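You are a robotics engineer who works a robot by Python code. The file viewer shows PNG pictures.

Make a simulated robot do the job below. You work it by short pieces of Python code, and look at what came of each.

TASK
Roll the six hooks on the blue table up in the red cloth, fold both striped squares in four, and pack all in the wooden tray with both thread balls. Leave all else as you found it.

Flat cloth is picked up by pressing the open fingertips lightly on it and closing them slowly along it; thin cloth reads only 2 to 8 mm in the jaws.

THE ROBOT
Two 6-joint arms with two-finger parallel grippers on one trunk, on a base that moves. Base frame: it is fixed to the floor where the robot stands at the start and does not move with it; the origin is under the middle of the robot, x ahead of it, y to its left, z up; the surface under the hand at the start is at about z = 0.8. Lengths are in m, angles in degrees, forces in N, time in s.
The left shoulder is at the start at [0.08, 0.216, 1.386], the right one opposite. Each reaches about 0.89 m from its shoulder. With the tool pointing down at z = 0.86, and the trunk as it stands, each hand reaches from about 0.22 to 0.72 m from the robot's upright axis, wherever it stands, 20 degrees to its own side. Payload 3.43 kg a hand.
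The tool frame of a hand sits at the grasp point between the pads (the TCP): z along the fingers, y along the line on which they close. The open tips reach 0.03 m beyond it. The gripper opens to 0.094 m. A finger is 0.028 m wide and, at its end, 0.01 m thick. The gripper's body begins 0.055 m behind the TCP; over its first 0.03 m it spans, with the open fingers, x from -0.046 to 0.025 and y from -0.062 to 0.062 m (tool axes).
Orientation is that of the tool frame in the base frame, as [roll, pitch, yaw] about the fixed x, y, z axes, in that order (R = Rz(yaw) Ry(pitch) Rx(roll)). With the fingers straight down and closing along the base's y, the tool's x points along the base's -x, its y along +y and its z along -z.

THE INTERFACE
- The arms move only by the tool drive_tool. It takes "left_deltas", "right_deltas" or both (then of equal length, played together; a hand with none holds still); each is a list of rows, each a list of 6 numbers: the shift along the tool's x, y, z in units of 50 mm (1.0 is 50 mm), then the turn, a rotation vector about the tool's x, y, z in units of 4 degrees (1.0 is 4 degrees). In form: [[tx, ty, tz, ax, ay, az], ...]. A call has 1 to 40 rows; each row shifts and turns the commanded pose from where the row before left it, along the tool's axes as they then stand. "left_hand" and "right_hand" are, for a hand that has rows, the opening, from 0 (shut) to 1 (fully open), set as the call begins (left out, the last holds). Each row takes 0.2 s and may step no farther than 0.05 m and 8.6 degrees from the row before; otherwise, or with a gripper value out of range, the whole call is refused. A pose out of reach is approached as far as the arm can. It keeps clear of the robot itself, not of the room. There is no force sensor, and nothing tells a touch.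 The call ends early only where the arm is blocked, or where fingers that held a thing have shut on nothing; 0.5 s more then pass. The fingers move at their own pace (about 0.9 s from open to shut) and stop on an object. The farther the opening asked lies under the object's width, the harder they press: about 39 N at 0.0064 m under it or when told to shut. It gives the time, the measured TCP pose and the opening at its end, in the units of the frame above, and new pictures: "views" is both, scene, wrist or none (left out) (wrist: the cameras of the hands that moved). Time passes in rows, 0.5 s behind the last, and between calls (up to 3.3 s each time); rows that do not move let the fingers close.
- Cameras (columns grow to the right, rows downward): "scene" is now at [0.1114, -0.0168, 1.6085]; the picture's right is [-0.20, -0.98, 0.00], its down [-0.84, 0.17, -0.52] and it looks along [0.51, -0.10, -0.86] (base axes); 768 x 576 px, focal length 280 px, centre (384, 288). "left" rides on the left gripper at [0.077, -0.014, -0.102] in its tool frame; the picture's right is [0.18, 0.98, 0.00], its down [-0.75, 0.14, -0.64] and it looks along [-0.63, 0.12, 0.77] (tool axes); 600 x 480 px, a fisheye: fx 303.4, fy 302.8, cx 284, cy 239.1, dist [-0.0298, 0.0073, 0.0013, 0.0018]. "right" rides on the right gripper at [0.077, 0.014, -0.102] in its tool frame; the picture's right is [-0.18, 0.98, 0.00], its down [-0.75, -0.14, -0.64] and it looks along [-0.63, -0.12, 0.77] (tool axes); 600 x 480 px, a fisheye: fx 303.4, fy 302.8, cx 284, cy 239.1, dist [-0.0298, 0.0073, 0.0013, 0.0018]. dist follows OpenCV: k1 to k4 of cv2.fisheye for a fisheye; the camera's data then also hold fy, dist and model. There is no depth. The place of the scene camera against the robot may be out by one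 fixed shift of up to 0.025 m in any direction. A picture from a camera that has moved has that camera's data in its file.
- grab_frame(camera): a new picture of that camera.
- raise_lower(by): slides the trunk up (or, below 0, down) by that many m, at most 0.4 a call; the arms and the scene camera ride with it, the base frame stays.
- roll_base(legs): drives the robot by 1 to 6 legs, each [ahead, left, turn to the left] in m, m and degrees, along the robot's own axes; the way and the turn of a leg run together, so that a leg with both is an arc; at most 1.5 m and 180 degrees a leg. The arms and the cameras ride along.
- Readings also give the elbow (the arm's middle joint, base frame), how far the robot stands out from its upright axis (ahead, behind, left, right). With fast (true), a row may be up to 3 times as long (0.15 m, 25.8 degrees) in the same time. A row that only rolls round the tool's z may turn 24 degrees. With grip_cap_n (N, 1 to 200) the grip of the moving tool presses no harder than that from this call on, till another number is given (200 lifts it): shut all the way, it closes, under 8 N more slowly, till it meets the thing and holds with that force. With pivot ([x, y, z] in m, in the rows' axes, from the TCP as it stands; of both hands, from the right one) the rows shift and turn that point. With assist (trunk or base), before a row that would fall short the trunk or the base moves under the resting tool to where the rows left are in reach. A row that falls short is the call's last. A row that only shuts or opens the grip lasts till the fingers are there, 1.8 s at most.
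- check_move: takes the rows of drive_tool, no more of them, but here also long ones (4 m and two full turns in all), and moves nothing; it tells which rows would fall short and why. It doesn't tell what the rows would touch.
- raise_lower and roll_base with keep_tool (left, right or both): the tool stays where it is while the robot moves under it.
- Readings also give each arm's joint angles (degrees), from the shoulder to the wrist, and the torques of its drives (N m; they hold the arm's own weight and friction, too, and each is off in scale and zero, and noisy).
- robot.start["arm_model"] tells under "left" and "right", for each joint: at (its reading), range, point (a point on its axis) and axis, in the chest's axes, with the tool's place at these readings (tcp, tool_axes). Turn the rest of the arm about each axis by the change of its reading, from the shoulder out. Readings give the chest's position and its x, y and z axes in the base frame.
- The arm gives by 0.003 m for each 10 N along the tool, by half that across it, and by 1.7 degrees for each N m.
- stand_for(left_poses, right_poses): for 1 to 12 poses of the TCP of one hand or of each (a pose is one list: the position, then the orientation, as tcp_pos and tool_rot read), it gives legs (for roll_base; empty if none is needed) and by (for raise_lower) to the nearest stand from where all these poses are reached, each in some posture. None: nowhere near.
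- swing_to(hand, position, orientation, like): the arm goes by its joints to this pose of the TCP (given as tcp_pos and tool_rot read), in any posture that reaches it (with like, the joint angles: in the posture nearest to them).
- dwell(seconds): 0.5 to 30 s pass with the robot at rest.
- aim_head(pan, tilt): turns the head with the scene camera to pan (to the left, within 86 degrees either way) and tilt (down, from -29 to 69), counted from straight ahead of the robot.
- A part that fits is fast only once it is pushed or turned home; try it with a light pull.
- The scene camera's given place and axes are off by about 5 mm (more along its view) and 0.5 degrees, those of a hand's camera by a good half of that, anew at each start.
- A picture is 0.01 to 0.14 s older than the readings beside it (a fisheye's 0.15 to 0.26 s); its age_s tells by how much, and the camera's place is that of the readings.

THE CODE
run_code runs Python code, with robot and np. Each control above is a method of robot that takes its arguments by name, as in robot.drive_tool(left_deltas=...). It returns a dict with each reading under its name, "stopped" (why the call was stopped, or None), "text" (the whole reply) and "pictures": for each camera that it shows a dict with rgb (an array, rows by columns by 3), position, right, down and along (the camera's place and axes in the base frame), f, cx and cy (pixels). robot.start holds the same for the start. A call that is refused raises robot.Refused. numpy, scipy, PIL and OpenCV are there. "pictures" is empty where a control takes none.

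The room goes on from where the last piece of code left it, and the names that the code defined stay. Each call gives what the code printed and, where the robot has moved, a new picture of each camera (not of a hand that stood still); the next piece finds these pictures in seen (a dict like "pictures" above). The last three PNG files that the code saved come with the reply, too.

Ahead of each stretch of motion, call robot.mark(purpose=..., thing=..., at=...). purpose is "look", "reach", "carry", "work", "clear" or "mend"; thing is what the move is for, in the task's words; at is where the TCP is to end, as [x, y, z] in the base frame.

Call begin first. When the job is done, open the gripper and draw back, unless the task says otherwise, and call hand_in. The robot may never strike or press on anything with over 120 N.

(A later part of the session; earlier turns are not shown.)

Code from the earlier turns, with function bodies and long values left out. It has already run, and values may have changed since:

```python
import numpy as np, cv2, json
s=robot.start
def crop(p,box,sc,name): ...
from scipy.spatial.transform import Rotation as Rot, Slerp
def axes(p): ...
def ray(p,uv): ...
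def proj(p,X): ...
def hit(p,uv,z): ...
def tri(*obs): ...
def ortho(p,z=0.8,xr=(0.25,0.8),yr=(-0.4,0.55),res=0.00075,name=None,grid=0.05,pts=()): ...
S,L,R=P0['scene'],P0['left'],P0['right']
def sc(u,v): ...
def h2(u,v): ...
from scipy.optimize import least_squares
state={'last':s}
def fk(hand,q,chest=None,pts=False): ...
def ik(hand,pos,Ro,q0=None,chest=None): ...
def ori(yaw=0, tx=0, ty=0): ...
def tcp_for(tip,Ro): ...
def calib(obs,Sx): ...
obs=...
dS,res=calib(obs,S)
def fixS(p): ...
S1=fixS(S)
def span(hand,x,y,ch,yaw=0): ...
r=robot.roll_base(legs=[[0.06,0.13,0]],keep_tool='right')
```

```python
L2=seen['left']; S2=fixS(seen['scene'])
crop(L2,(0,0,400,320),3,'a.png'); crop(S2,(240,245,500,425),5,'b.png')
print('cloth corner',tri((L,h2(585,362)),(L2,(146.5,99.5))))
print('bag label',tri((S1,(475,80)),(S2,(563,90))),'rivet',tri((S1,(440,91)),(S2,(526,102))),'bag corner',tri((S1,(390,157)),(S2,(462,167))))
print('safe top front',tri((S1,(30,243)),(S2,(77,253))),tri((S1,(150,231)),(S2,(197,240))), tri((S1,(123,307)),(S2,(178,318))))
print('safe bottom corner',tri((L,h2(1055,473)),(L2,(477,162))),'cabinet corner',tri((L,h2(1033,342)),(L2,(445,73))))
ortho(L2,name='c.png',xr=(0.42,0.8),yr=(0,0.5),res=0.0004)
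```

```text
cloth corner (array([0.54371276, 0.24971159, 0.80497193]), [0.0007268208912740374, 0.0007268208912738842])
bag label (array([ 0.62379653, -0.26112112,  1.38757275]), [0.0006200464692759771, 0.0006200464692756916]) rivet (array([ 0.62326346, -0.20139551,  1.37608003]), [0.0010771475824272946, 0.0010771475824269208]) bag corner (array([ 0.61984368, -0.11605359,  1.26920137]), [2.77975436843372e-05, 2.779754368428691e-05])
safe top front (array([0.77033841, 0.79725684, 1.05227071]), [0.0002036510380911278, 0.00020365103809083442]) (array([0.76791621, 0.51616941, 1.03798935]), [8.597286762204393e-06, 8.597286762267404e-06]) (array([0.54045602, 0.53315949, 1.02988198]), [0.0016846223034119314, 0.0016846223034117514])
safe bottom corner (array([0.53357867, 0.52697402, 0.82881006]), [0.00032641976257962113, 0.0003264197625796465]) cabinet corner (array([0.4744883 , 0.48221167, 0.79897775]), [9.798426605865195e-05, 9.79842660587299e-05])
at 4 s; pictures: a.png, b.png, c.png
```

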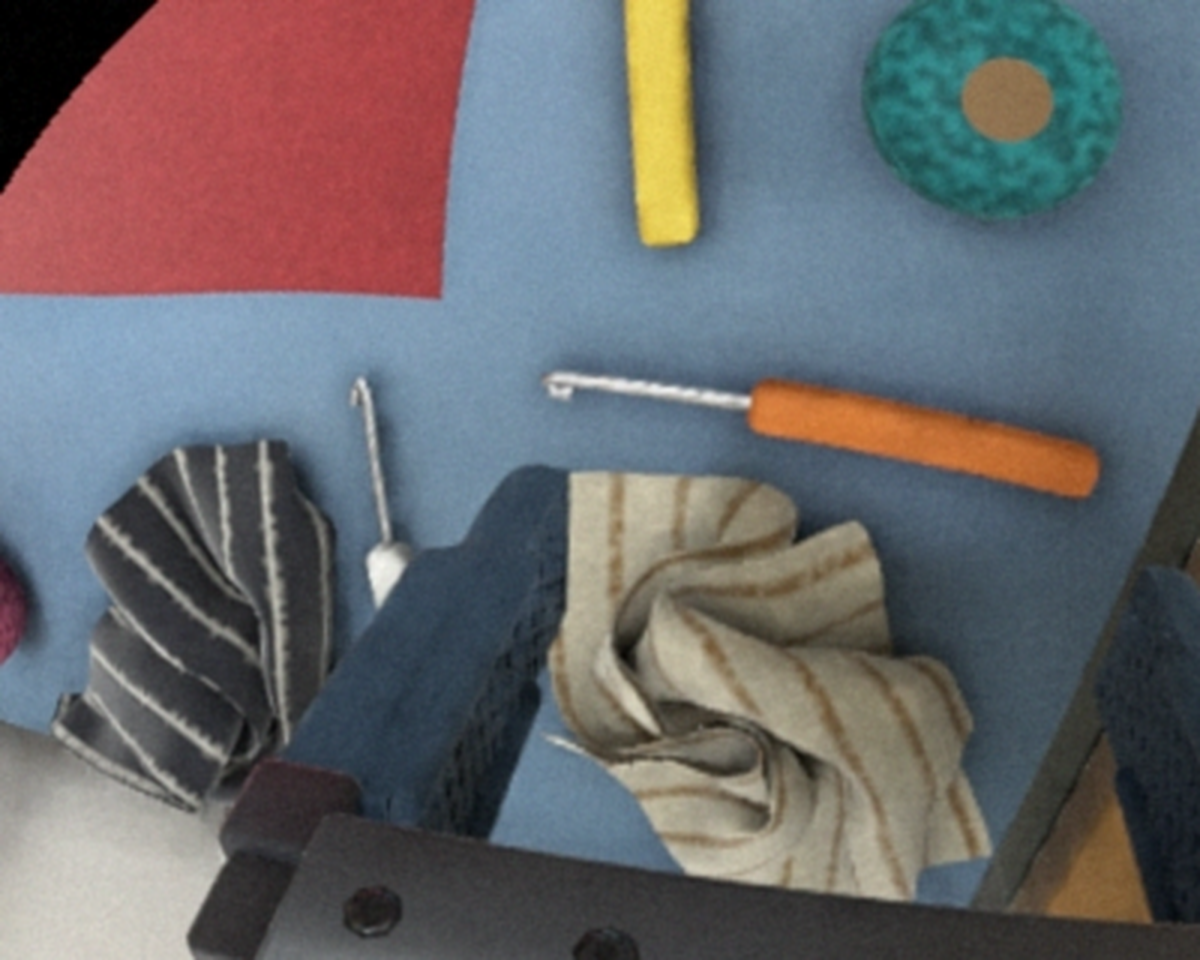

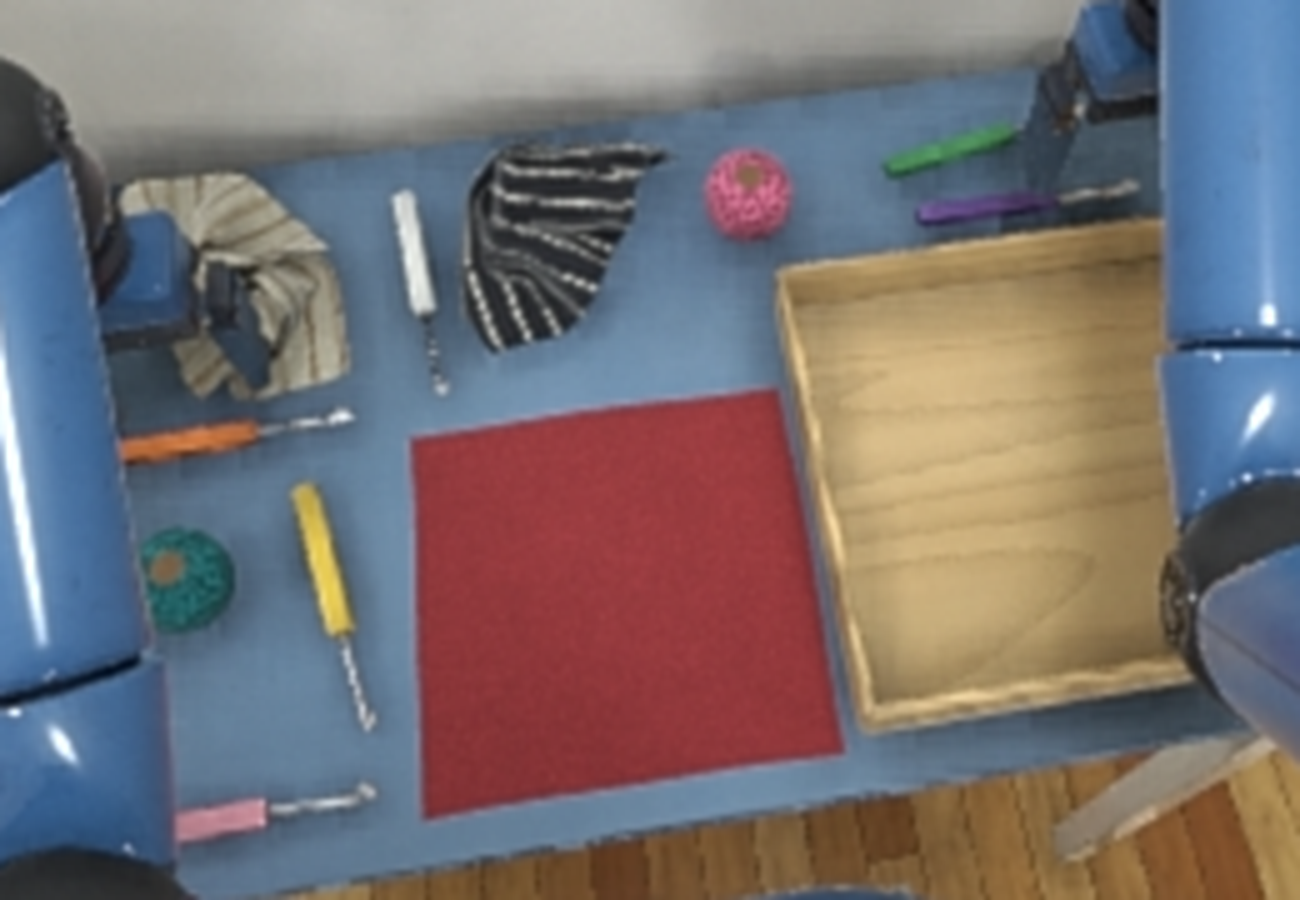

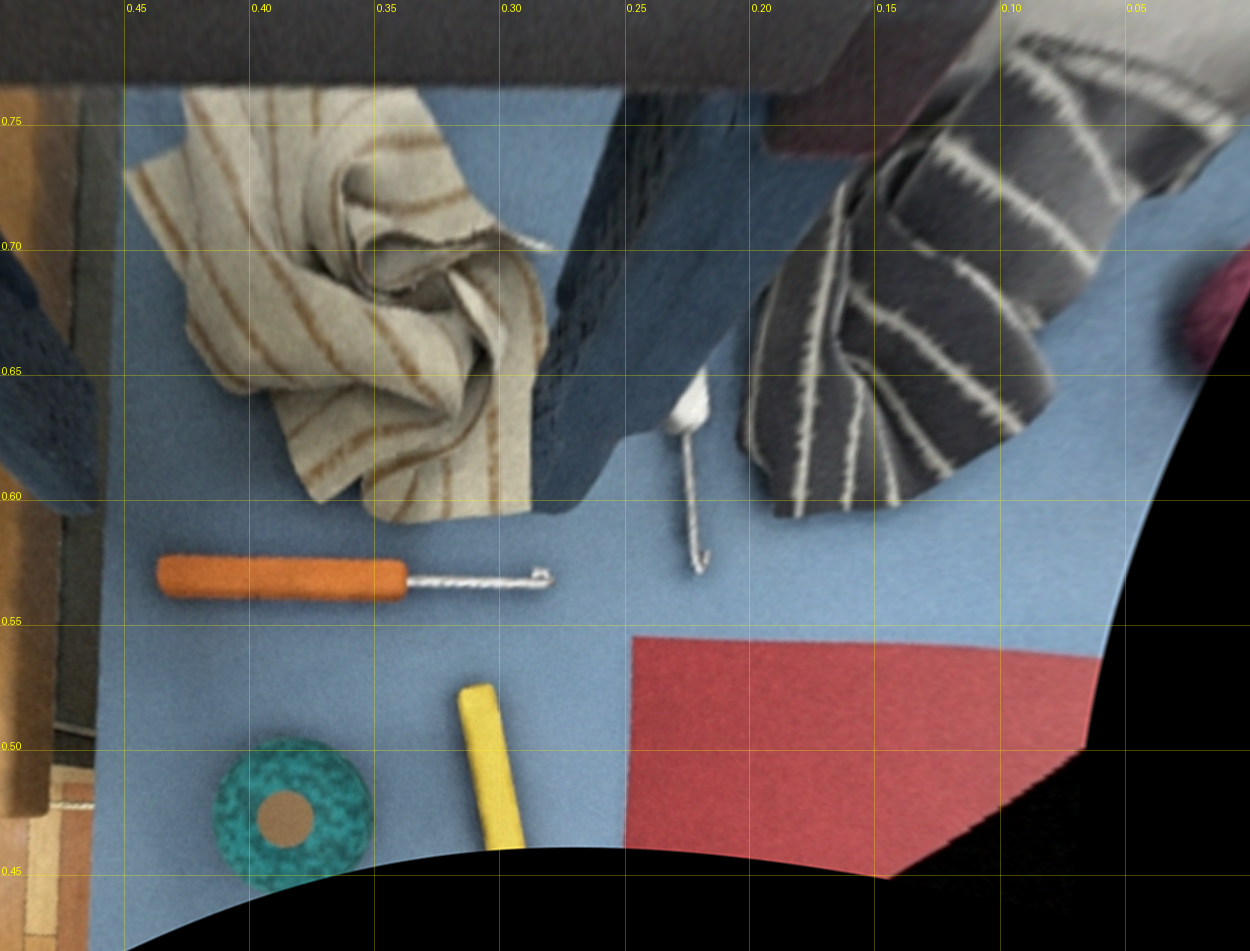

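```python
def h3(u,v): return (u/3-1/3,v/3-1/3)
def s5(u,v): return (240+u/5-.4,245+v/5-.4)
np.set_printoptions(precision=4,suppress=True)
print('orange tip',tri((L,h2(647,424)),(L2,h3(545,380))))
print('orange end',tri((L,h2(912,468)),(L2,h3(1098,474))))
print('yellow end',tri((L,h2(741,357)),(L2,h3(669,243))))
print('white tip',tri((L,h2(519,406)),(L2,h3(361,377))))
print('white neck',tri((L,h2(518,499)),(L2,h3(387,545))))
print('teal',tri((L,h2(922,310)),(L2,h3(993,95))),tri((L,h2(949,334)),(L2,h3(1007,100))))
print('pink ball label',tri((L,h2(128,541)),(R,h2(1050,397))))
z=0.808
for n,p,uvs in [('orange',L2,[h3(1098,474),h3(752,406),h3(545,380)]),('yellow',L,[h2(741,357),h2(763,140),h2(768,0)]),
  ('yellowS',S2,[s5(303,485),s5(341,633),s5(372,730)]),('orangeS',S2,[s5(257,432),s5(355,414)]),
  ('white',L,[h2(511,590),h2(516,502),h2(519,406)]),('whiteS',S2,[s5(402,192),s5(425,313),s5(443,394)]),
  ('pink',L,[h2(1080,96),h2(945,0)]),('pinkS',S2,[s5(177,825),s5(267,813),s5(377,794)]),
  ('purple',R,[h2(822,315),h2(603,335),h2(465,355)]),('purpleS',S2,[s5(918,214),s5(1055,200),s5(1140,186)]),
  ('green',R,[h2(765,414),h2(648,440),h2(531,472)]),('greenS',S2,[s5(885,168),s5(1017,134)]),('greenL',L,[h2(58,485)])]:
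    print(n,[hit(p,uv,z)[:2] for uv in uvs])
print('cloth',[hit(S2,s5(*uv),0.803)[:2] for uv in [(412,438),(777,389),(845,751),(425,819)]])
print('tray rim',[hit(S2,s5(*uv),0.853)[:2] for uv in [(777,270),(866,728)]],[hit(R,h2(*uv),0.853)[:2] for uv in [(360,302),(1085,252),(272,0)]])
print('orange width',np.linalg.norm(hit(L2,h3(925,408),0.808)-hit(L2,h3(915,462),0.808)),'yellow',np.linalg.norm(hit(L2,h3(630,100),0.808)-hit(L2,h3(694,100),0.808)))
ortho(S2,z=0.805,name='a.png',xr=(0.27,0.8),yr=(-0.33,0.5),res=0.00065)
```

```text
orange tip (array([0.5639, 0.2827, 0.8123]), [0.0007460780353828478, 0.0007460780353828085])
orange end (array([0.5641, 0.4338, 0.8106]), [0.0011869898420979782, 0.001186989842098159])
yellow end (array([0.5225, 0.3127, 0.8138]), [0.0003283262927371517, 0.00032832629273696253])
white tip (array([0.5675, 0.2252, 0.809 ]), [0.00041456980099465975, 0.00041456980099473863])
white neck (array([0.6203, 0.2318, 0.812 ]), [0.00010076827594865033, 0.0001007682759486751])
teal (array([0.4735, 0.3782, 0.8278]), [0.00044972402846008, 0.00044972402846013896]) (array([0.4738, 0.3782, 0.85  ]), [0.00036735311793647895, 0.0003673531179363401])
pink ball label (array([0.6609, 0.0155, 0.8499]), [7.640645592247372e-05, 7.640645592256722e-05])
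orange [array([0.5662, 0.4344]), array([0.5654, 0.3384]), array([0.5648, 0.2818])]
yellow [array([0.5248, 0.3153]), array([0.4318, 0.2953]), array([0.377 , 0.2831])]
yellowS [array([0.5232, 0.3148]), array([0.4299, 0.2982]), array([0.3733, 0.2849])]
orangeS [array([0.5633, 0.3406]), array([0.5631, 0.2809])]
white [array([0.6959, 0.2371]), array([0.626 , 0.2313]), array([0.5686, 0.2251])]
whiteS [array([0.7195, 0.2384]), array([0.6243, 0.2319]), array([0.5654, 0.2264])]
pink [array([0.3472, 0.4364]), array([0.3447, 0.3522])]
pinkS [array([0.3458, 0.39  ]), array([0.3421, 0.343 ]), array([0.3397, 0.2848])]
purple [array([ 0.6321, -0.0934]), array([ 0.6285, -0.1892]), array([ 0.6265, -0.2484])]
purpleS [array([ 0.6317, -0.0989]), array([ 0.6236, -0.1924]), array([ 0.6225, -0.2524])]
green [array([ 0.6806, -0.1203]), array([ 0.6861, -0.1768]), array([ 0.6949, -0.2348])]
greenS [array([ 0.6718, -0.0868]), array([ 0.6804, -0.1839])]
greenL [array([ 0.6743, -0.0821])]
cloth [array([0.5423, 0.2487]), array([0.5287, 0.0214]), array([0.3108, 0.033 ]), array([0.3229, 0.2616])]
tray rim [array([0.5852, 0.0102]), array([0.3116, 0.0254])] [array([ 0.5765, -0.2651]), array([0.5874, 0.0139]), array([ 0.4683, -0.2626])]
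orange width 0.016006024995356128 yellow 0.015501007956184237
at 4 s; pictures: a.png
```

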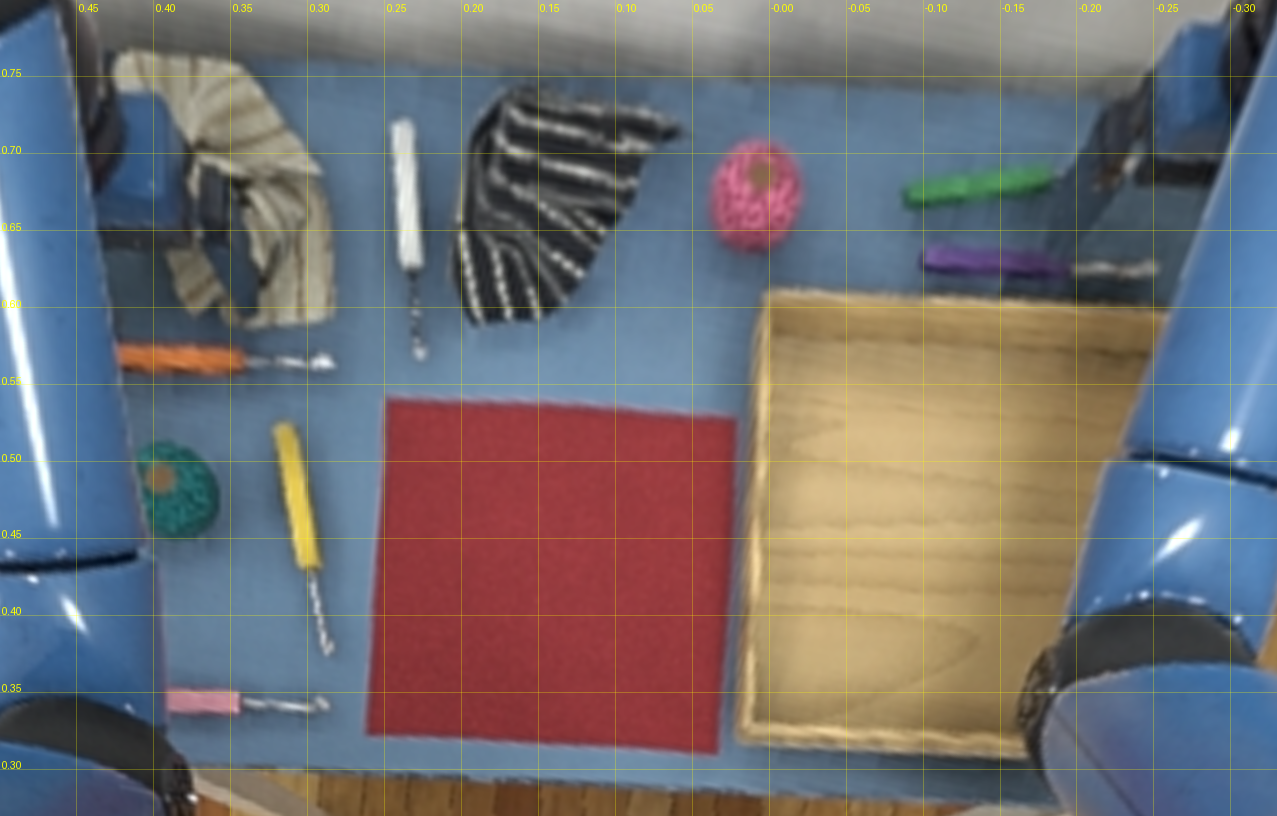

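```python
def meas(hand,r=None):
    r=r or state['last']
    return np.array(r[hand+'_tcp_pos'],float),Rot.from_euler('xyz',r[hand+'_tool_rot'],degrees=True).as_matrix()
cmd={h:meas(h) for h in('left','right')}
def tipof(h):
    p,Rm=cmd[h]; return p+Rm[:,2]*0.03
def dense(hand,wps,blend=0.03,start=None):
    # wps: (tip, R or None[, speed m/row]); corners are rounded
    p0,Rm0=start or cmd[hand]
    P=[p0+Rm0[:,2]*0.03];Q=[Rm0];V=[]
    for w in wps:
        P.append(np.array(w[0],float));Q.append(Q[-1] if w[1] is None else w[1]);V.append(w[2] if len(w)>2 else 0.04)
    n=len(P)-1
    sl=Slerp(np.arange(n+1),Rot.from_matrix(np.array(Q)))
    ts=np.linspace(0,n,n*80+1); X=np.stack([np.interp(ts,np.arange(n+1),np.array(P)[:,k]) for k in range(3)],1)
    for i in range(1,n):
        l0=np.linalg.norm(P[i]-P[i-1]);l1=np.linalg.norm(P[i+1]-P[i])
        if min(l0,l1)<1e-4: continue
        f0=min(.45,blend/l0);f1=min(.45,blend/l1)
        A=P[i]+(P[i-1]-P[i])*f0;B=P[i]+(P[i+1]-P[i])*f1
        for j in np.where((ts>i-f0)&(ts<i+f1))[0]:
            u=0.5*(ts[j]-(i-f0))/f0 if ts[j]<i else 0.5+0.5*(ts[j]-i)/f1
            X[j]=(1-u)**2*A+2*u*(1-u)*P[i]+u*u*B
    Rs=sl(ts); T=X-Rs.as_matrix()[:,:,2]*0.03
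    v=np.array(V)[np.minimum(ts[:-1].astype(int),n-1)]
    c=np.maximum.reduce([np.linalg.norm(np.diff(X,axis=0),axis=1)/v,np.linalg.norm(np.diff(T,axis=0),axis=1)/0.046,np.degrees((Rs[:-1].inv()*Rs[1:]).magnitude())/8.0])
    return ts,T,sl,np.r_[0,np.cumsum(c+1e-9)]
def prof(C,N=None):
    N=N or int(np.ceil(C+1.0))
    w=np.ones(N)
    if N>=3: w[0]=w[-1]=0.5
    return np.cumsum(w)/w.sum()*C
def sample(d,N=None):
    ts,T,sl,C=d; c=prof(C[-1],N); t=np.clip(np.interp(c,C,ts),0,ts[-1])
    return [(np.array([np.interp(x,ts,T[:,k]) for k in range(3)]),sl(x).as_matrix()) for x in t]
def torows(hand,poses):
    p,Rm=cmd[hand];rows=[]
    for q,Q in poses:
        rows.append([float(x) for x in np.r_[Rm.T@(q-p)/0.05,np.degrees(Rot.from_matrix(Rm.T@Q).as_rotvec())/4]]);p,Rm=q,Q
    return rows
def plan(left=None,right=None,wait=0,lwait=0,rwait=0,sync=False,blend=0.03,tail=0):
    D={h:dense(h,w,blend) for h,w in(('left',left),('right',right)) if w}
    N=max([int(np.ceil(d[3][-1]+1.0)) for d in D.values()]+[0]) if sync else None
    PS={}
    for h,w,wt in(('left',left,lwait),('right',right,rwait)):
        if w is None: continue
        PS[h]=[cmd[h]]*(wait+wt)+(sample(D[h],N) if w else [])
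    n=max(max(len(v) for v in PS.values())+tail,1)
    for h in PS: PS[h]=PS[h]+[PS[h][-1] if PS[h] else cmd[h]]*(n-len(PS[h]))
    return PS
def ikcheck(PS):
    ok=True
    for h,ps in PS.items():
        q=None
        for i,(p,Rm) in enumerate(ps):
            q1,e=ik(h,p,Rm,q)
            if e>1.0: print('IK short',h,i,p,round(e,1),np.round(q1));ok=False
            if q is not None and np.abs(q1-q).max()>25: print('IK jump',h,i,np.round(q1-q))
            q=q1
    return ok
def report(r):
    for h in('left','right'):
        p,Rm=meas(h,r);print(h,'tip',p+Rm[:,2]*.03,'err mm',np.round((p-cmd[h][0])*1000,1),'deg',round(np.degrees(Rot.from_matrix(Rm@cmd[h][1].T).magnitude()),1),'w',r[h+'_grip_width'],'q',r[h+'_joint angles'])
    print('t',r['t'],'stopped',r['stopped'],'chest',r['chest position'])
def run(PS,lh=None,rh=None,dry=False,views=None,quiet=False,force=False,**kw):
    a={h+'_deltas':torows(h,ps) for h,ps in PS.items()}
    n=len(next(iter(a.values())))
    ok=ikcheck(PS)
    if dry:
        print(n,'rows',robot.check_move(**a)['text']);return
    if not ok and not force: raise RuntimeError('ik')
    if lh is not None:a['left_hand']=float(np.clip(lh/0.094,0,1))
    if rh is not None:a['right_hand']=float(np.clip(rh/0.094,0,1))
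    if views:a['views']=views
    r=robot.drive_tool(**a,**kw); state['last']=r
    for h in PS: cmd[h]=PS[h][-1]
    if not quiet or r['stopped']: print(n,'rows');report(r)
    if r['stopped']:
        print(r['text'][:600])
        for h in PS: cmd[h]=meas(h)
        raise RuntimeError('stopped')
    return r
def mark(p,t,at): robot.mark(purpose=p,thing=t,at=[float(x) for x in (np.array(at)+[0,0,0.03])])
ZT=0.802
def hookgrip(end,tip,back=0.056):
    end=np.array(end);d=np.array(tip)-end;d/=np.linalg.norm(d)
    return end+d*back,np.degrees(np.arctan2(-d[1],-d[0]))   # yaw with the tool's x along the hook toward its tip
H={'orange':hookgrip([.5655,.4342],[.5643,.2822]),'yellow':hookgrip([.524,.3145],[.375,.283]),'white':hookgrip([.719,.2395],[.5675,.2252]),
   'pink':hookgrip([.3472,.4364],[.341,.2845]),'purple':hookgrip([.6321,-.0945],[.6262,-.2484]),'green':hookgrip([.675,-.084],[.6949,-.2348])}
print(H)
g,y=H['orange'];g2,y2=H['purple']
PS=plan(left=[([*g,0.865],ori(y))],right=[([*g2,0.875],ori(y2))])
run(PS,dry=True)
# finger outline in the tool frame (near face at tool x=+0.014)
p,Rm=meas('right',s)
for uv in [(762,304),(795,305),(836,357),(865,360),(958,505),(885,545),(342,377),(370,373),(300,447),(283,451),(210,598)]:
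    d=Rm.T@ray(R,h2(*uv));o=Rm.T@(R['position']-p);print(uv,o+d*(0.014-o[0])/d[0])
```

```text
{'orange': (array([0.5651, 0.3782]), np.float64(89.54767429577318)), 'yellow': (array([0.4692, 0.3029]), np.float64(11.937098829162682)), 'white': (array([0.6632, 0.2342]), np.float64(5.392140831913485)), 'pink': (array([0.3449, 0.3804]), np.float64(87.66269414087618)), 'purple': (array([ 0.63  , -0.1505]), np.float64(87.80455076384692)), 'green': (array([ 0.6823, -0.1395]), np.float64(97.5174790584412))}
13 rows every row is in reach
(762, 304) [0.014  0.0505 0.0303]
(795, 305) [0.014  0.0583 0.0278]
(836, 357) [0.014  0.0588 0.0013]
(865, 360) [ 0.014   0.0646 -0.0011]
(958, 505) [ 0.014   0.0631 -0.0451]
(885, 545) [ 0.014   0.0479 -0.05  ]
(342, 377) [ 0.014  -0.0582  0.0298]
(370, 373) [ 0.014  -0.0493  0.0283]
(300, 447) [ 0.014  -0.0591 -0.0007]
(283, 451) [ 0.014  -0.0639 -0.0009]
(210, 598) [ 0.014  -0.0635 -0.0445]
at 4 s; pictures: scene
```

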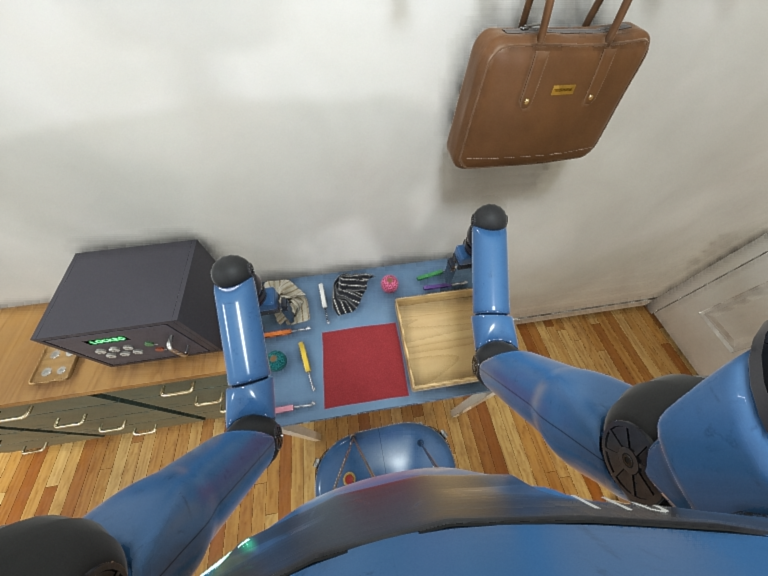

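```python
g,y=H['orange'];g2,y2=H['purple']
mark('reach','orange hook and purple hook',[*g,0.84])
r=run(plan(left=[([*g,0.875],ori(y-15)),([*g,0.84],ori(y))],right=[([*g2,0.875],ori(y2-15)),([*g2,0.84],ori(y2))],sync=True),lh=0.032,rh=0.032)
```

```text
13 rows
left tip [0.5653 0.3789 0.8403] err mm [0.3 0.8 0.3] deg 0.3 w 0.0325 q [4.6, 11.8, 0.0, 91.4, 0.2, -103.4, 85.1]
right tip [ 0.6297 -0.1496  0.8393] err mm [-0.3  1.1 -0.7] deg 0.4 w 0.0319 q [7.3, 22.8, 0.0, 75.4, -0.3, -98.0, -95.4]
t 6.7 stopped None chest [0.0594, 0.1301, 1.386]
at 7 s; pictures: scene, right, left
```

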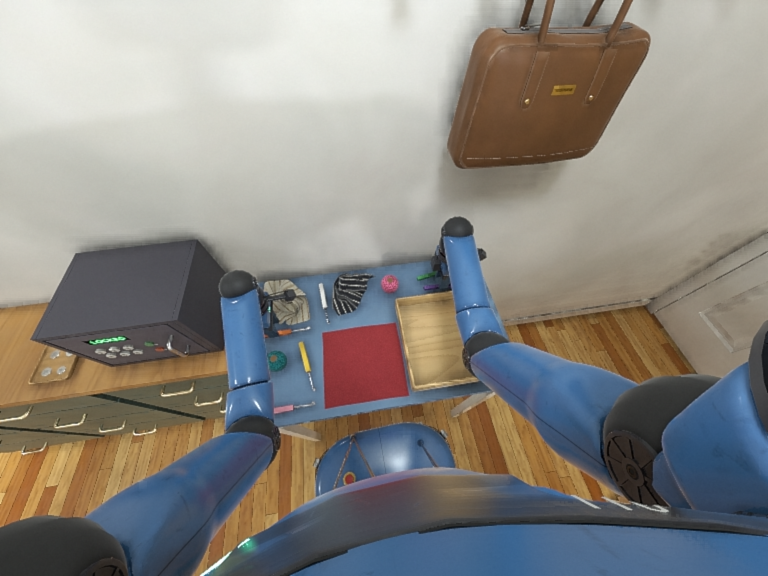

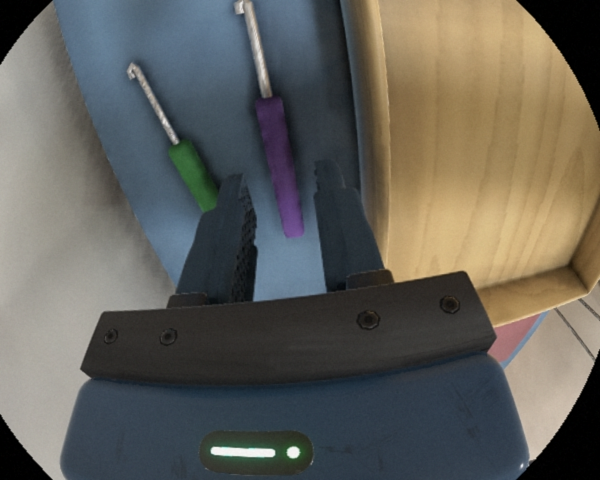

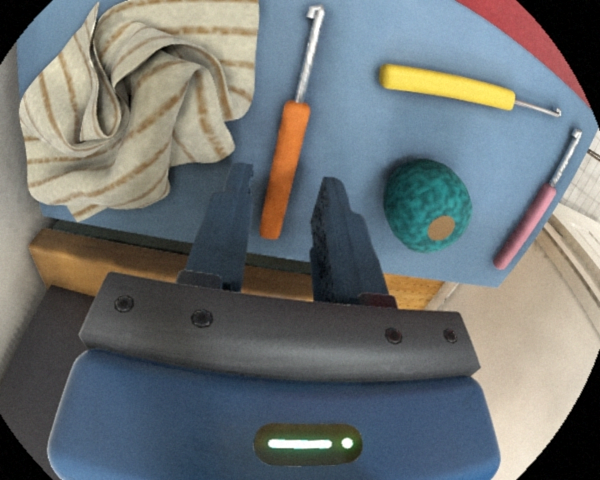

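```python
L3=seen['left'];R3=seen['right']
ortho(L3,z=0.808,name='a.png',xr=(0.3,0.8),yr=(0.22,0.5),res=0.0004,pts=[H[k][0] for k in H])
ortho(R3,z=0.808,name='b.png',xr=(0.55,0.75),yr=(-0.28,-0.05),res=0.0003,pts=[H[k][0] for k in H])
crop(L3,(0,0,600,300),2.5,'c.png')
print('orange tip',tri((L3,(317,6)),(L2,h3(545,380)),(L,h2(647,424))))
print('orange neck',tri((L3,(299,102)),(L2,h3(752,406))))
print('purple neck',tri((R3,(267,98)),(R,h2(601,337))))
print('green neck',tri((R3,(177,143)),(R,h2(647,441))))
print('green tip',tri((R3,(132,64)),(R,h2(531,472))))
print('yellow neck',tri((L3,(515,101)),(L,h2(765,138))))
print('table corner',tri((L3,(499,286)),(S1,sc(97,793))))
```

```text
orange tip (array([0.5652, 0.2834, 0.8102]), [0.0014898930907108674, 0.0015241811693991086, 0.0008747381606314839])
orange neck (array([0.5642, 0.3389, 0.8118]), [0.00037204075426661853, 0.0003720407542666233])
purple neck (array([ 0.6299, -0.1906,  0.8062]), [0.000452387264787932, 0.0004523872647880107])
green neck (array([ 0.6916, -0.1773,  0.8011]), [0.00020674262305857716, 0.000206742623058595])
green tip (array([ 0.7014, -0.2364,  0.8   ]), [0.00023799185950445633, 0.0002379918595045857])
yellow neck (array([0.4305, 0.2944, 0.8123]), [9.854946116643111e-05, 9.854946116640779e-05])
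table corner (array([0.31  , 0.4693, 0.8023]), [0.002121007333249234, 0.002121007333249418])
at 7 s; pictures: a.png, b.png, c.png
```

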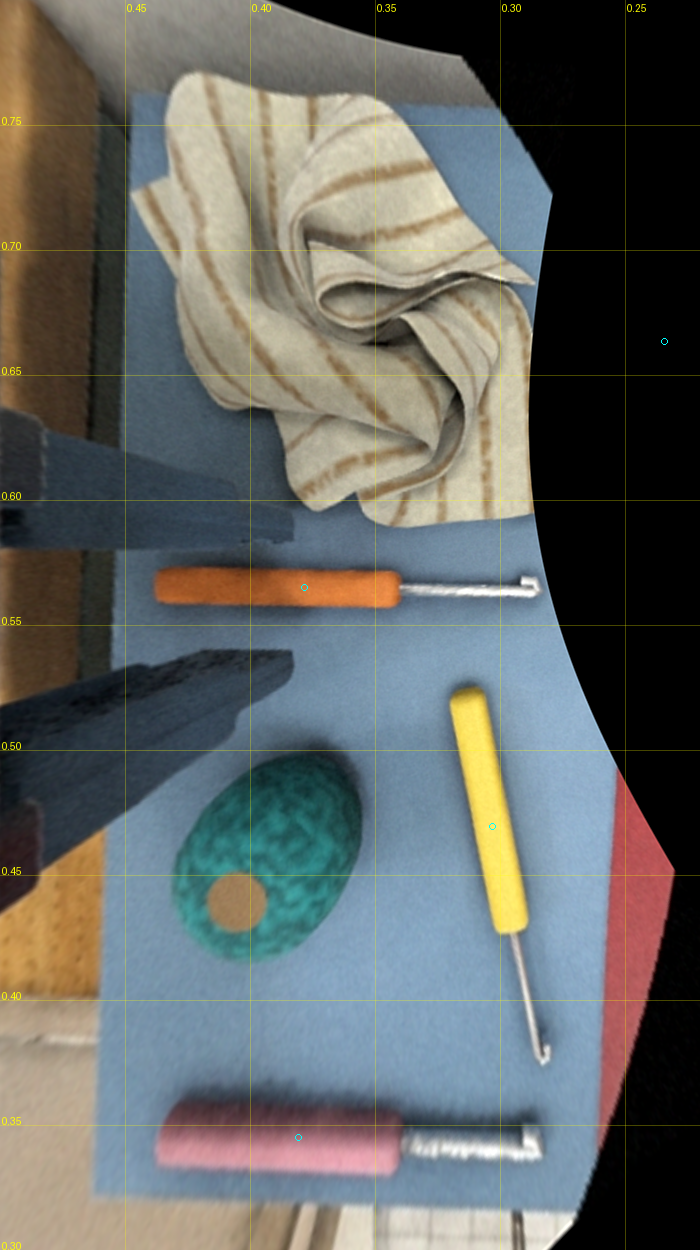

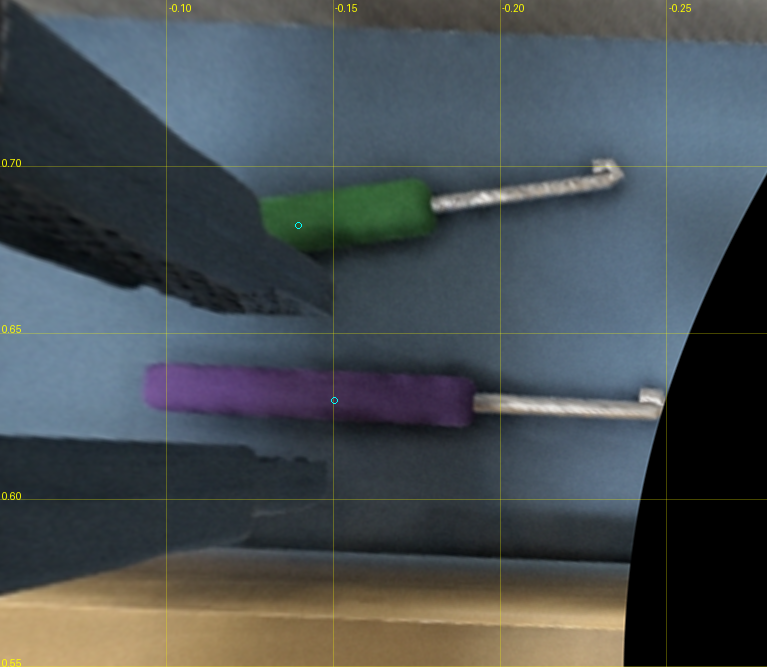

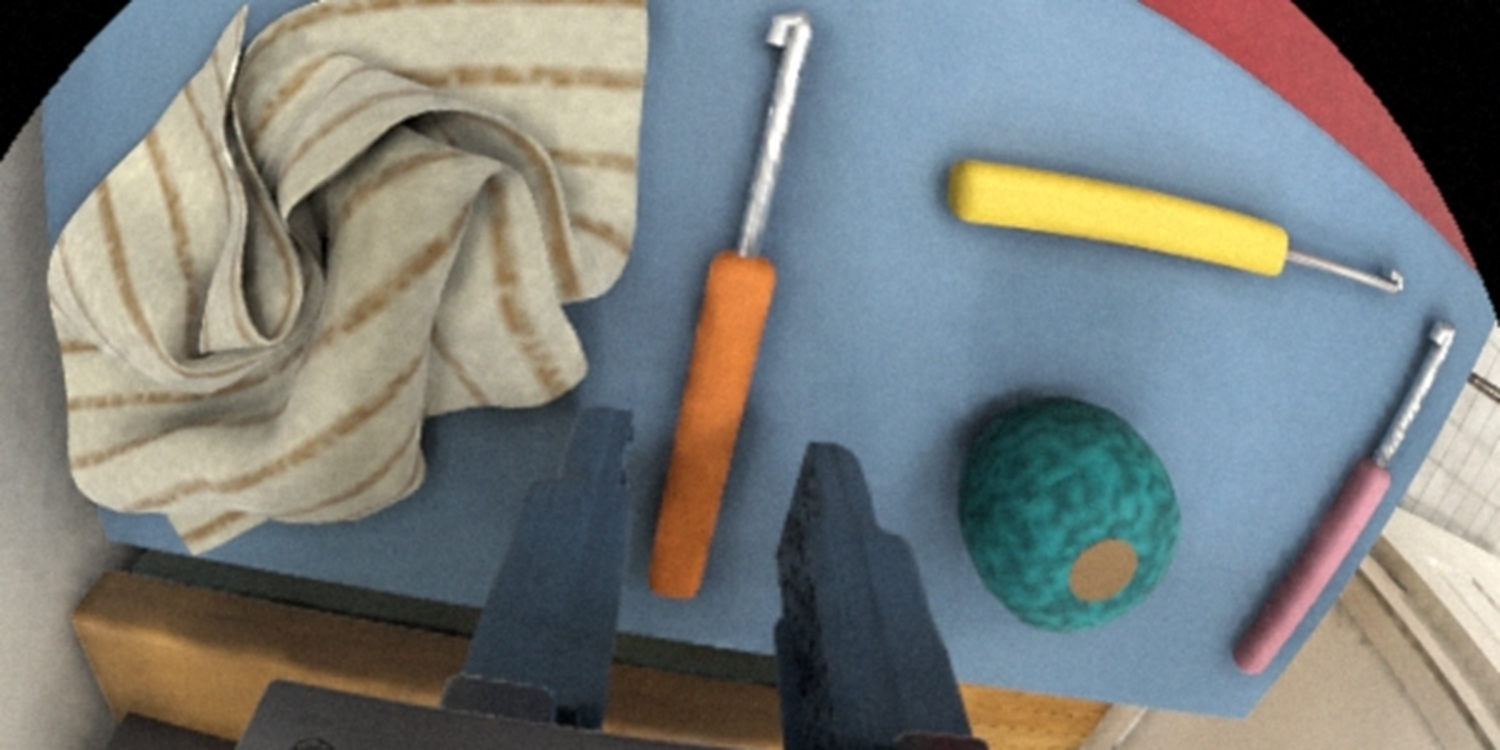

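```python
CU=np.array([0.9986,-0.053]);CV=np.array([0.053,0.9986]);PC=np.array([0.412,0.1425]);YP=87.0
def slot(u,z): return [*(PC+CU*u+CV*0.0205),z]
g,y=H['orange'];g2,y2=H['purple']
mark('reach','orange hook and purple hook',[*g,0.805])
run(plan(left=[([*g,0.805],None,0.02)],right=[([g2[0]+.0005,g2[1],0.805],None,0.02)]),quiet=True)
mark('carry','orange hook onto the red cloth',slot(0.0158,0.81))
r=run(plan(left=[([*g,0.85],None,0.03),(slot(0.0158,0.85),ori(YP)),(slot(0.0158,0.810),None,0.02)],
           right=[([*g2,0.878],None,0.03),([0.52,-0.12,0.878],ori(YP))],wait=5),lh=0,rh=0)
```

```text
16 rows
left tip [0.4279 0.1627 0.8105] err mm [-0.8  0.5  0.5] deg 0.4 w 0.0137 q [-32.3, -2.0, 0.0, 102.8, 0.1, -101.1, 119.5]
right tip [ 0.5204 -0.1194  0.8782] err mm [0.4 0.8 0.2] deg 0.3 w 0.0137 q [4.9, 5.9, 0.0, 106.0, -0.3, -111.8, -91.9]
t 12.1 stopped None chest [0.0593, 0.1299, 1.386]
at 12 s; pictures: scene, right, left
```

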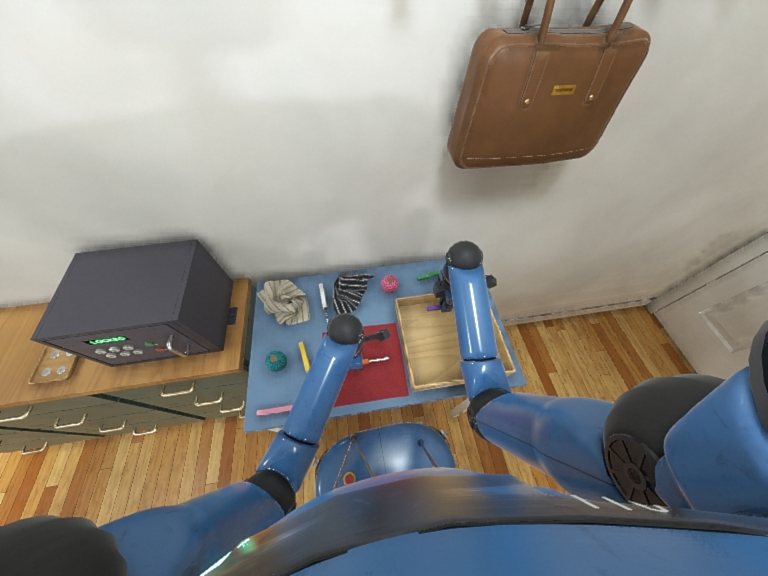

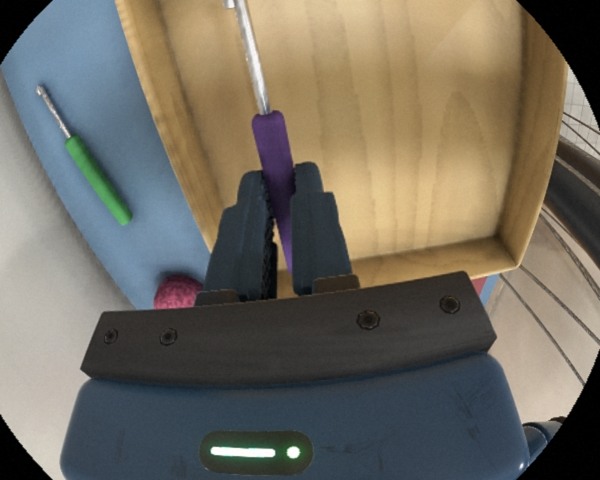

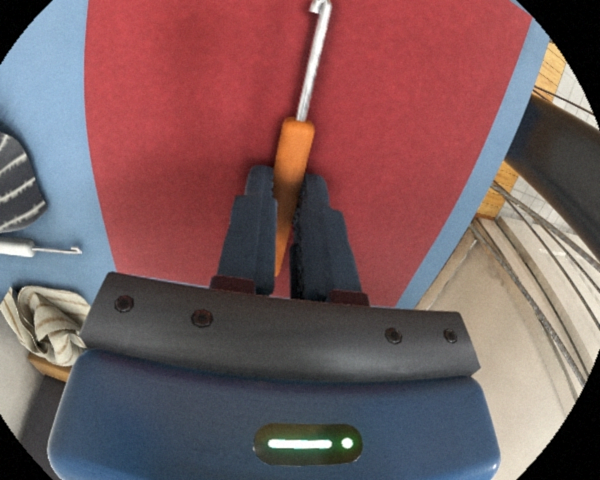

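```python
g,y=H['white']
mark('carry','purple hook onto the red cloth; left hand on to the white hook',slot(-0.0158,0.81))
t=tipof('left')
r=run(plan(left=[([t[0],t[1],0.85],None,0.03),([g[0]-0.02,g[1],0.872],ori(y+12)),([*g,0.85],ori(y)),([*g,0.805],None,0.02)],lwait=3,
           right=[(slot(-0.0158,0.875),ori(YP)),(slot(-0.0158,0.810),None,0.02)],rwait=8),lh=0.030)
```

```text
20 rows
left tip [0.6626 0.2345 0.8054] err mm [-0.6  0.5  0.4] deg 0.3 w 0.0297 q [-11.9, 31.2, 0.0, 55.6, 0.3, -86.7, 17.2]
right tip [0.3975 0.1644 0.8084] err mm [ 0.2  0.8 -1.6] deg 0.4 w 0.0137 q [-44.3, 0.6, 0.0, 99.5, -0.3, -100.4, -42.7]
t 17.0 stopped None chest [0.0595, 0.1302, 1.386]
at 17 s; pictures: scene, right, left
```

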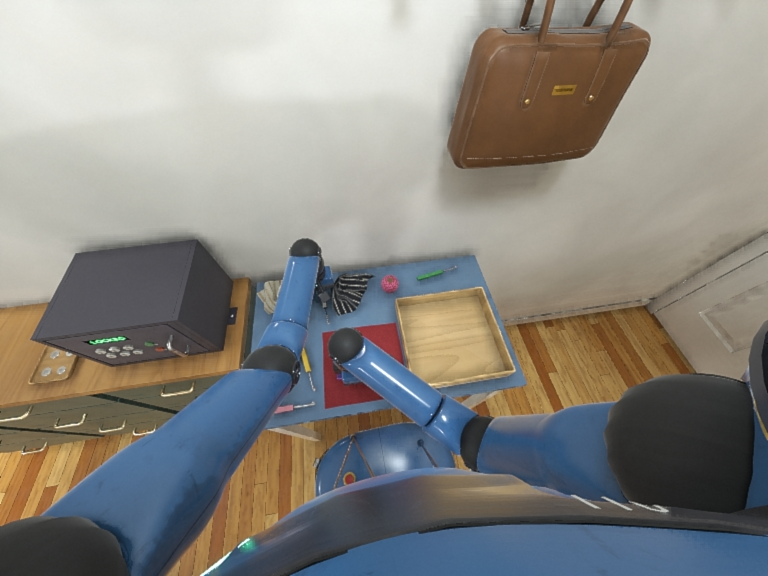

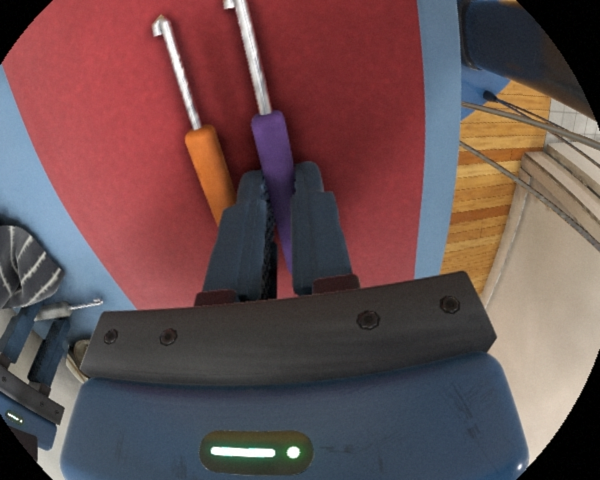

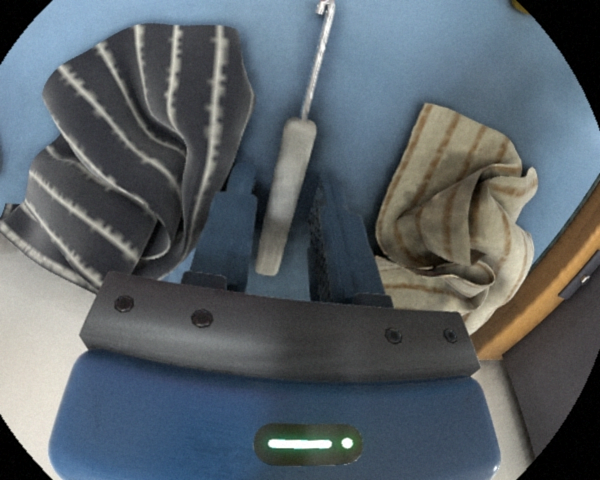

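```python
L4=seen['left'];R4=seen['right'];S4=fixS(seen['scene'])
for n,uv in [('o neck',(198,129)),('o tip',(162,17)),('p neck',(266,115)),('p shaft',(241,0))]:
    X=hit(R4,uv,0.810);print(n,X,(X[:2]-PC)@CU,(X[:2]-PC)@CV)
ortho(R4,z=0.810,name='a.png',xr=(0.3,0.55),yr=(0.04,0.24),res=0.0003)
ortho(S4,z=0.803,name='b.png',xr=(0.27,0.8),yr=(-0.33,0.5),res=0.00065)
crop(L4,(0,0,600,340),2.5,'c.png')
```

```text
o neck [0.4274 0.1211 0.81  ] 0.016510207106673235 -0.020556831290157427
o tip [0.4256 0.0646 0.81  ] 0.017669237906916564 -0.07711769909109381
p neck [0.3954 0.1235 0.81  ] -0.015594304427744133 -0.019877814627642123
p shaft [0.3918 0.0698 0.81  ] -0.016353584705939707 -0.07366836446287128
at 17 s; pictures: a.png, b.png, c.png
```

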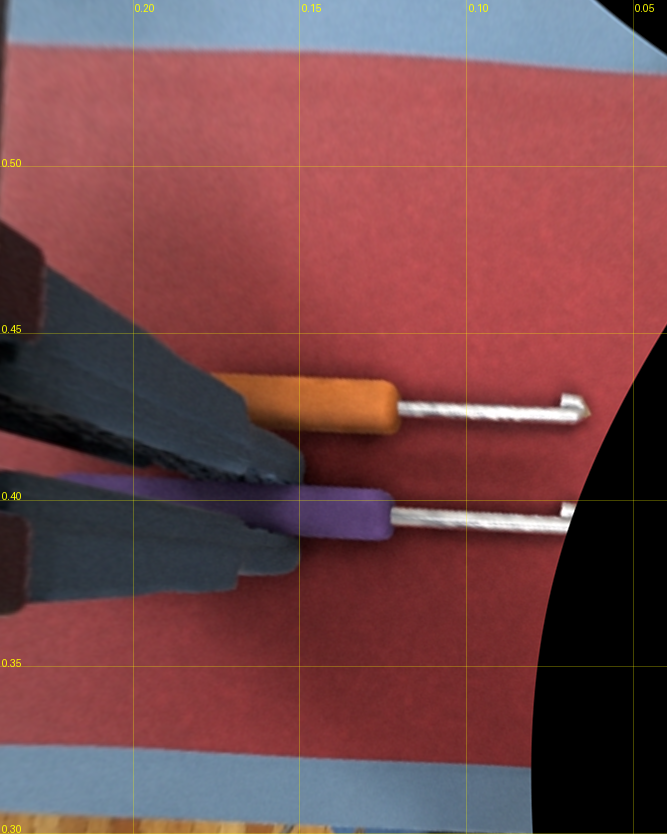

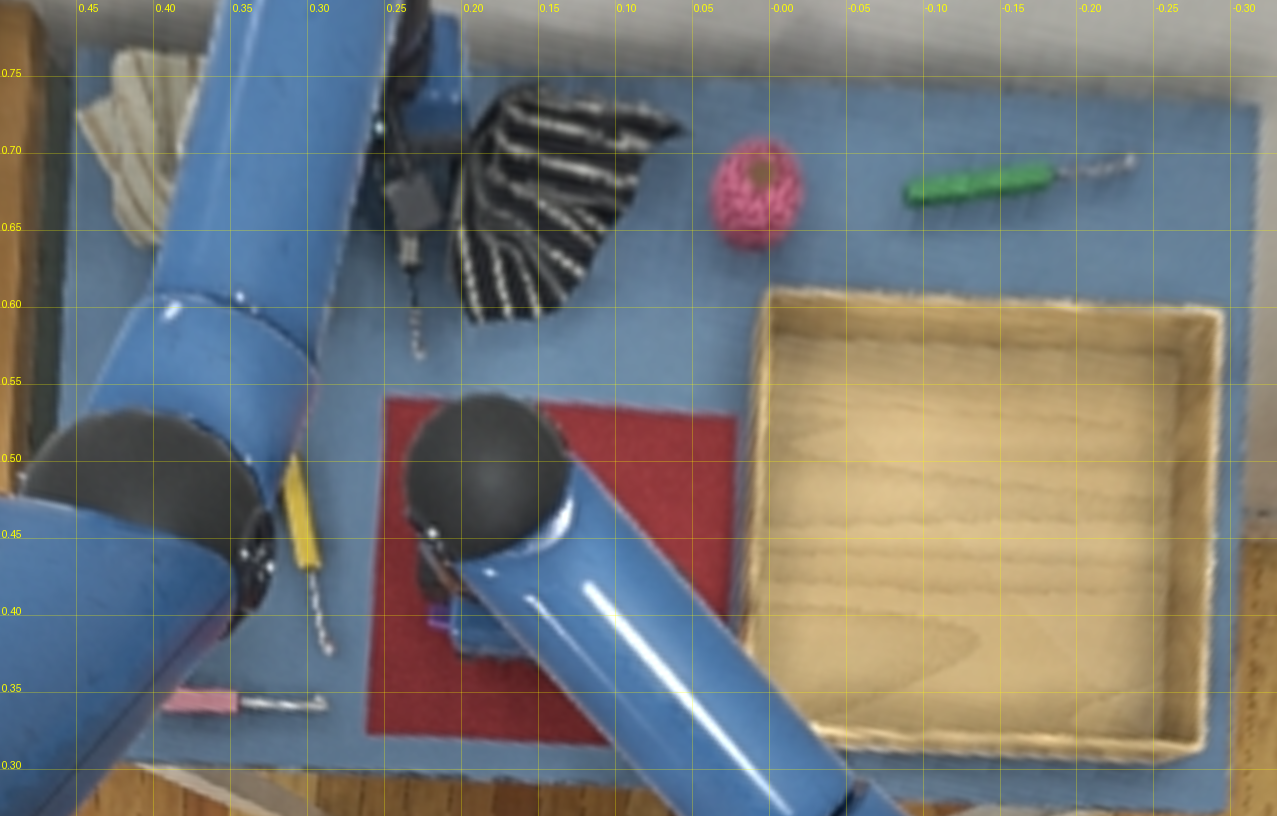

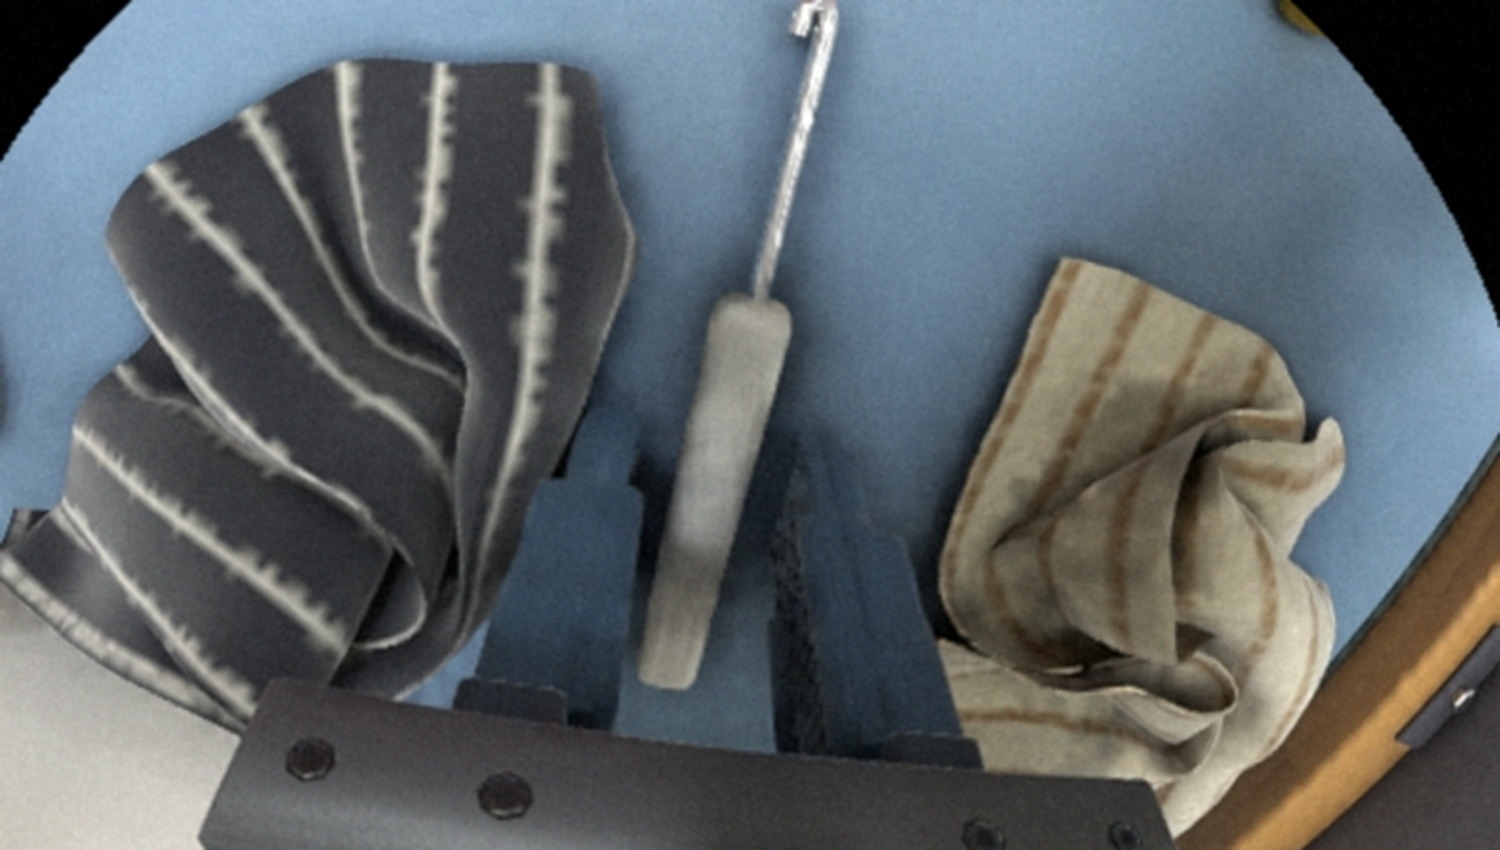

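```python
H['green']=(np.array([0.6828,-0.140]),97.8)
g,y=H['green'];tl=tipof('left');tr=tipof('right')
mark('clear','purple hook let go; white hook lifted',[tr[0],tr[1],0.85])
run(plan(left=[([tl[0],tl[1],0.85],None,0.03)],lwait=4,right=[([tr[0],tr[1],0.85],None,0.025)],rwait=3),lh=0,rh=0.021,quiet=True)
mark('carry','white hook onto the red cloth; right hand on to the green hook',slot(0.0005,0.822))
r=run(plan(left=[([tl[0]-0.04,tl[1],0.868],ori(20)),(slot(0.0005,0.86),ori(YP)),(slot(0.0005,0.822),None,0.018)],lwait=1,
           right=[([tr[0]+0.03,tr[1]-0.05,0.877],None),([g[0]-0.02,g[1]+0.02,0.877],ori(y)),([*g,0.85],None),([*g,0.805],None,0.02)]),rh=0.030)
```

```text
15 rows
left tip [0.413  0.1639 0.8225] err mm [-0.6  1.2  0.5] deg 0.4 w 0.0137 q [-33.4, -4.2, 0.0, 107.3, 0.3, -102.9, 120.3]
right tip [ 0.6828 -0.1402  0.8051] err mm [ 0.  -0.1  0.1] deg 0.1 w 0.0297 q [5.7, 34.1, 0.0, 50.5, -0.2, -84.7, -103.5]
t 22.7 stopped None chest [0.0593, 0.13, 1.386]
at 23 s; pictures: scene, right, left
```

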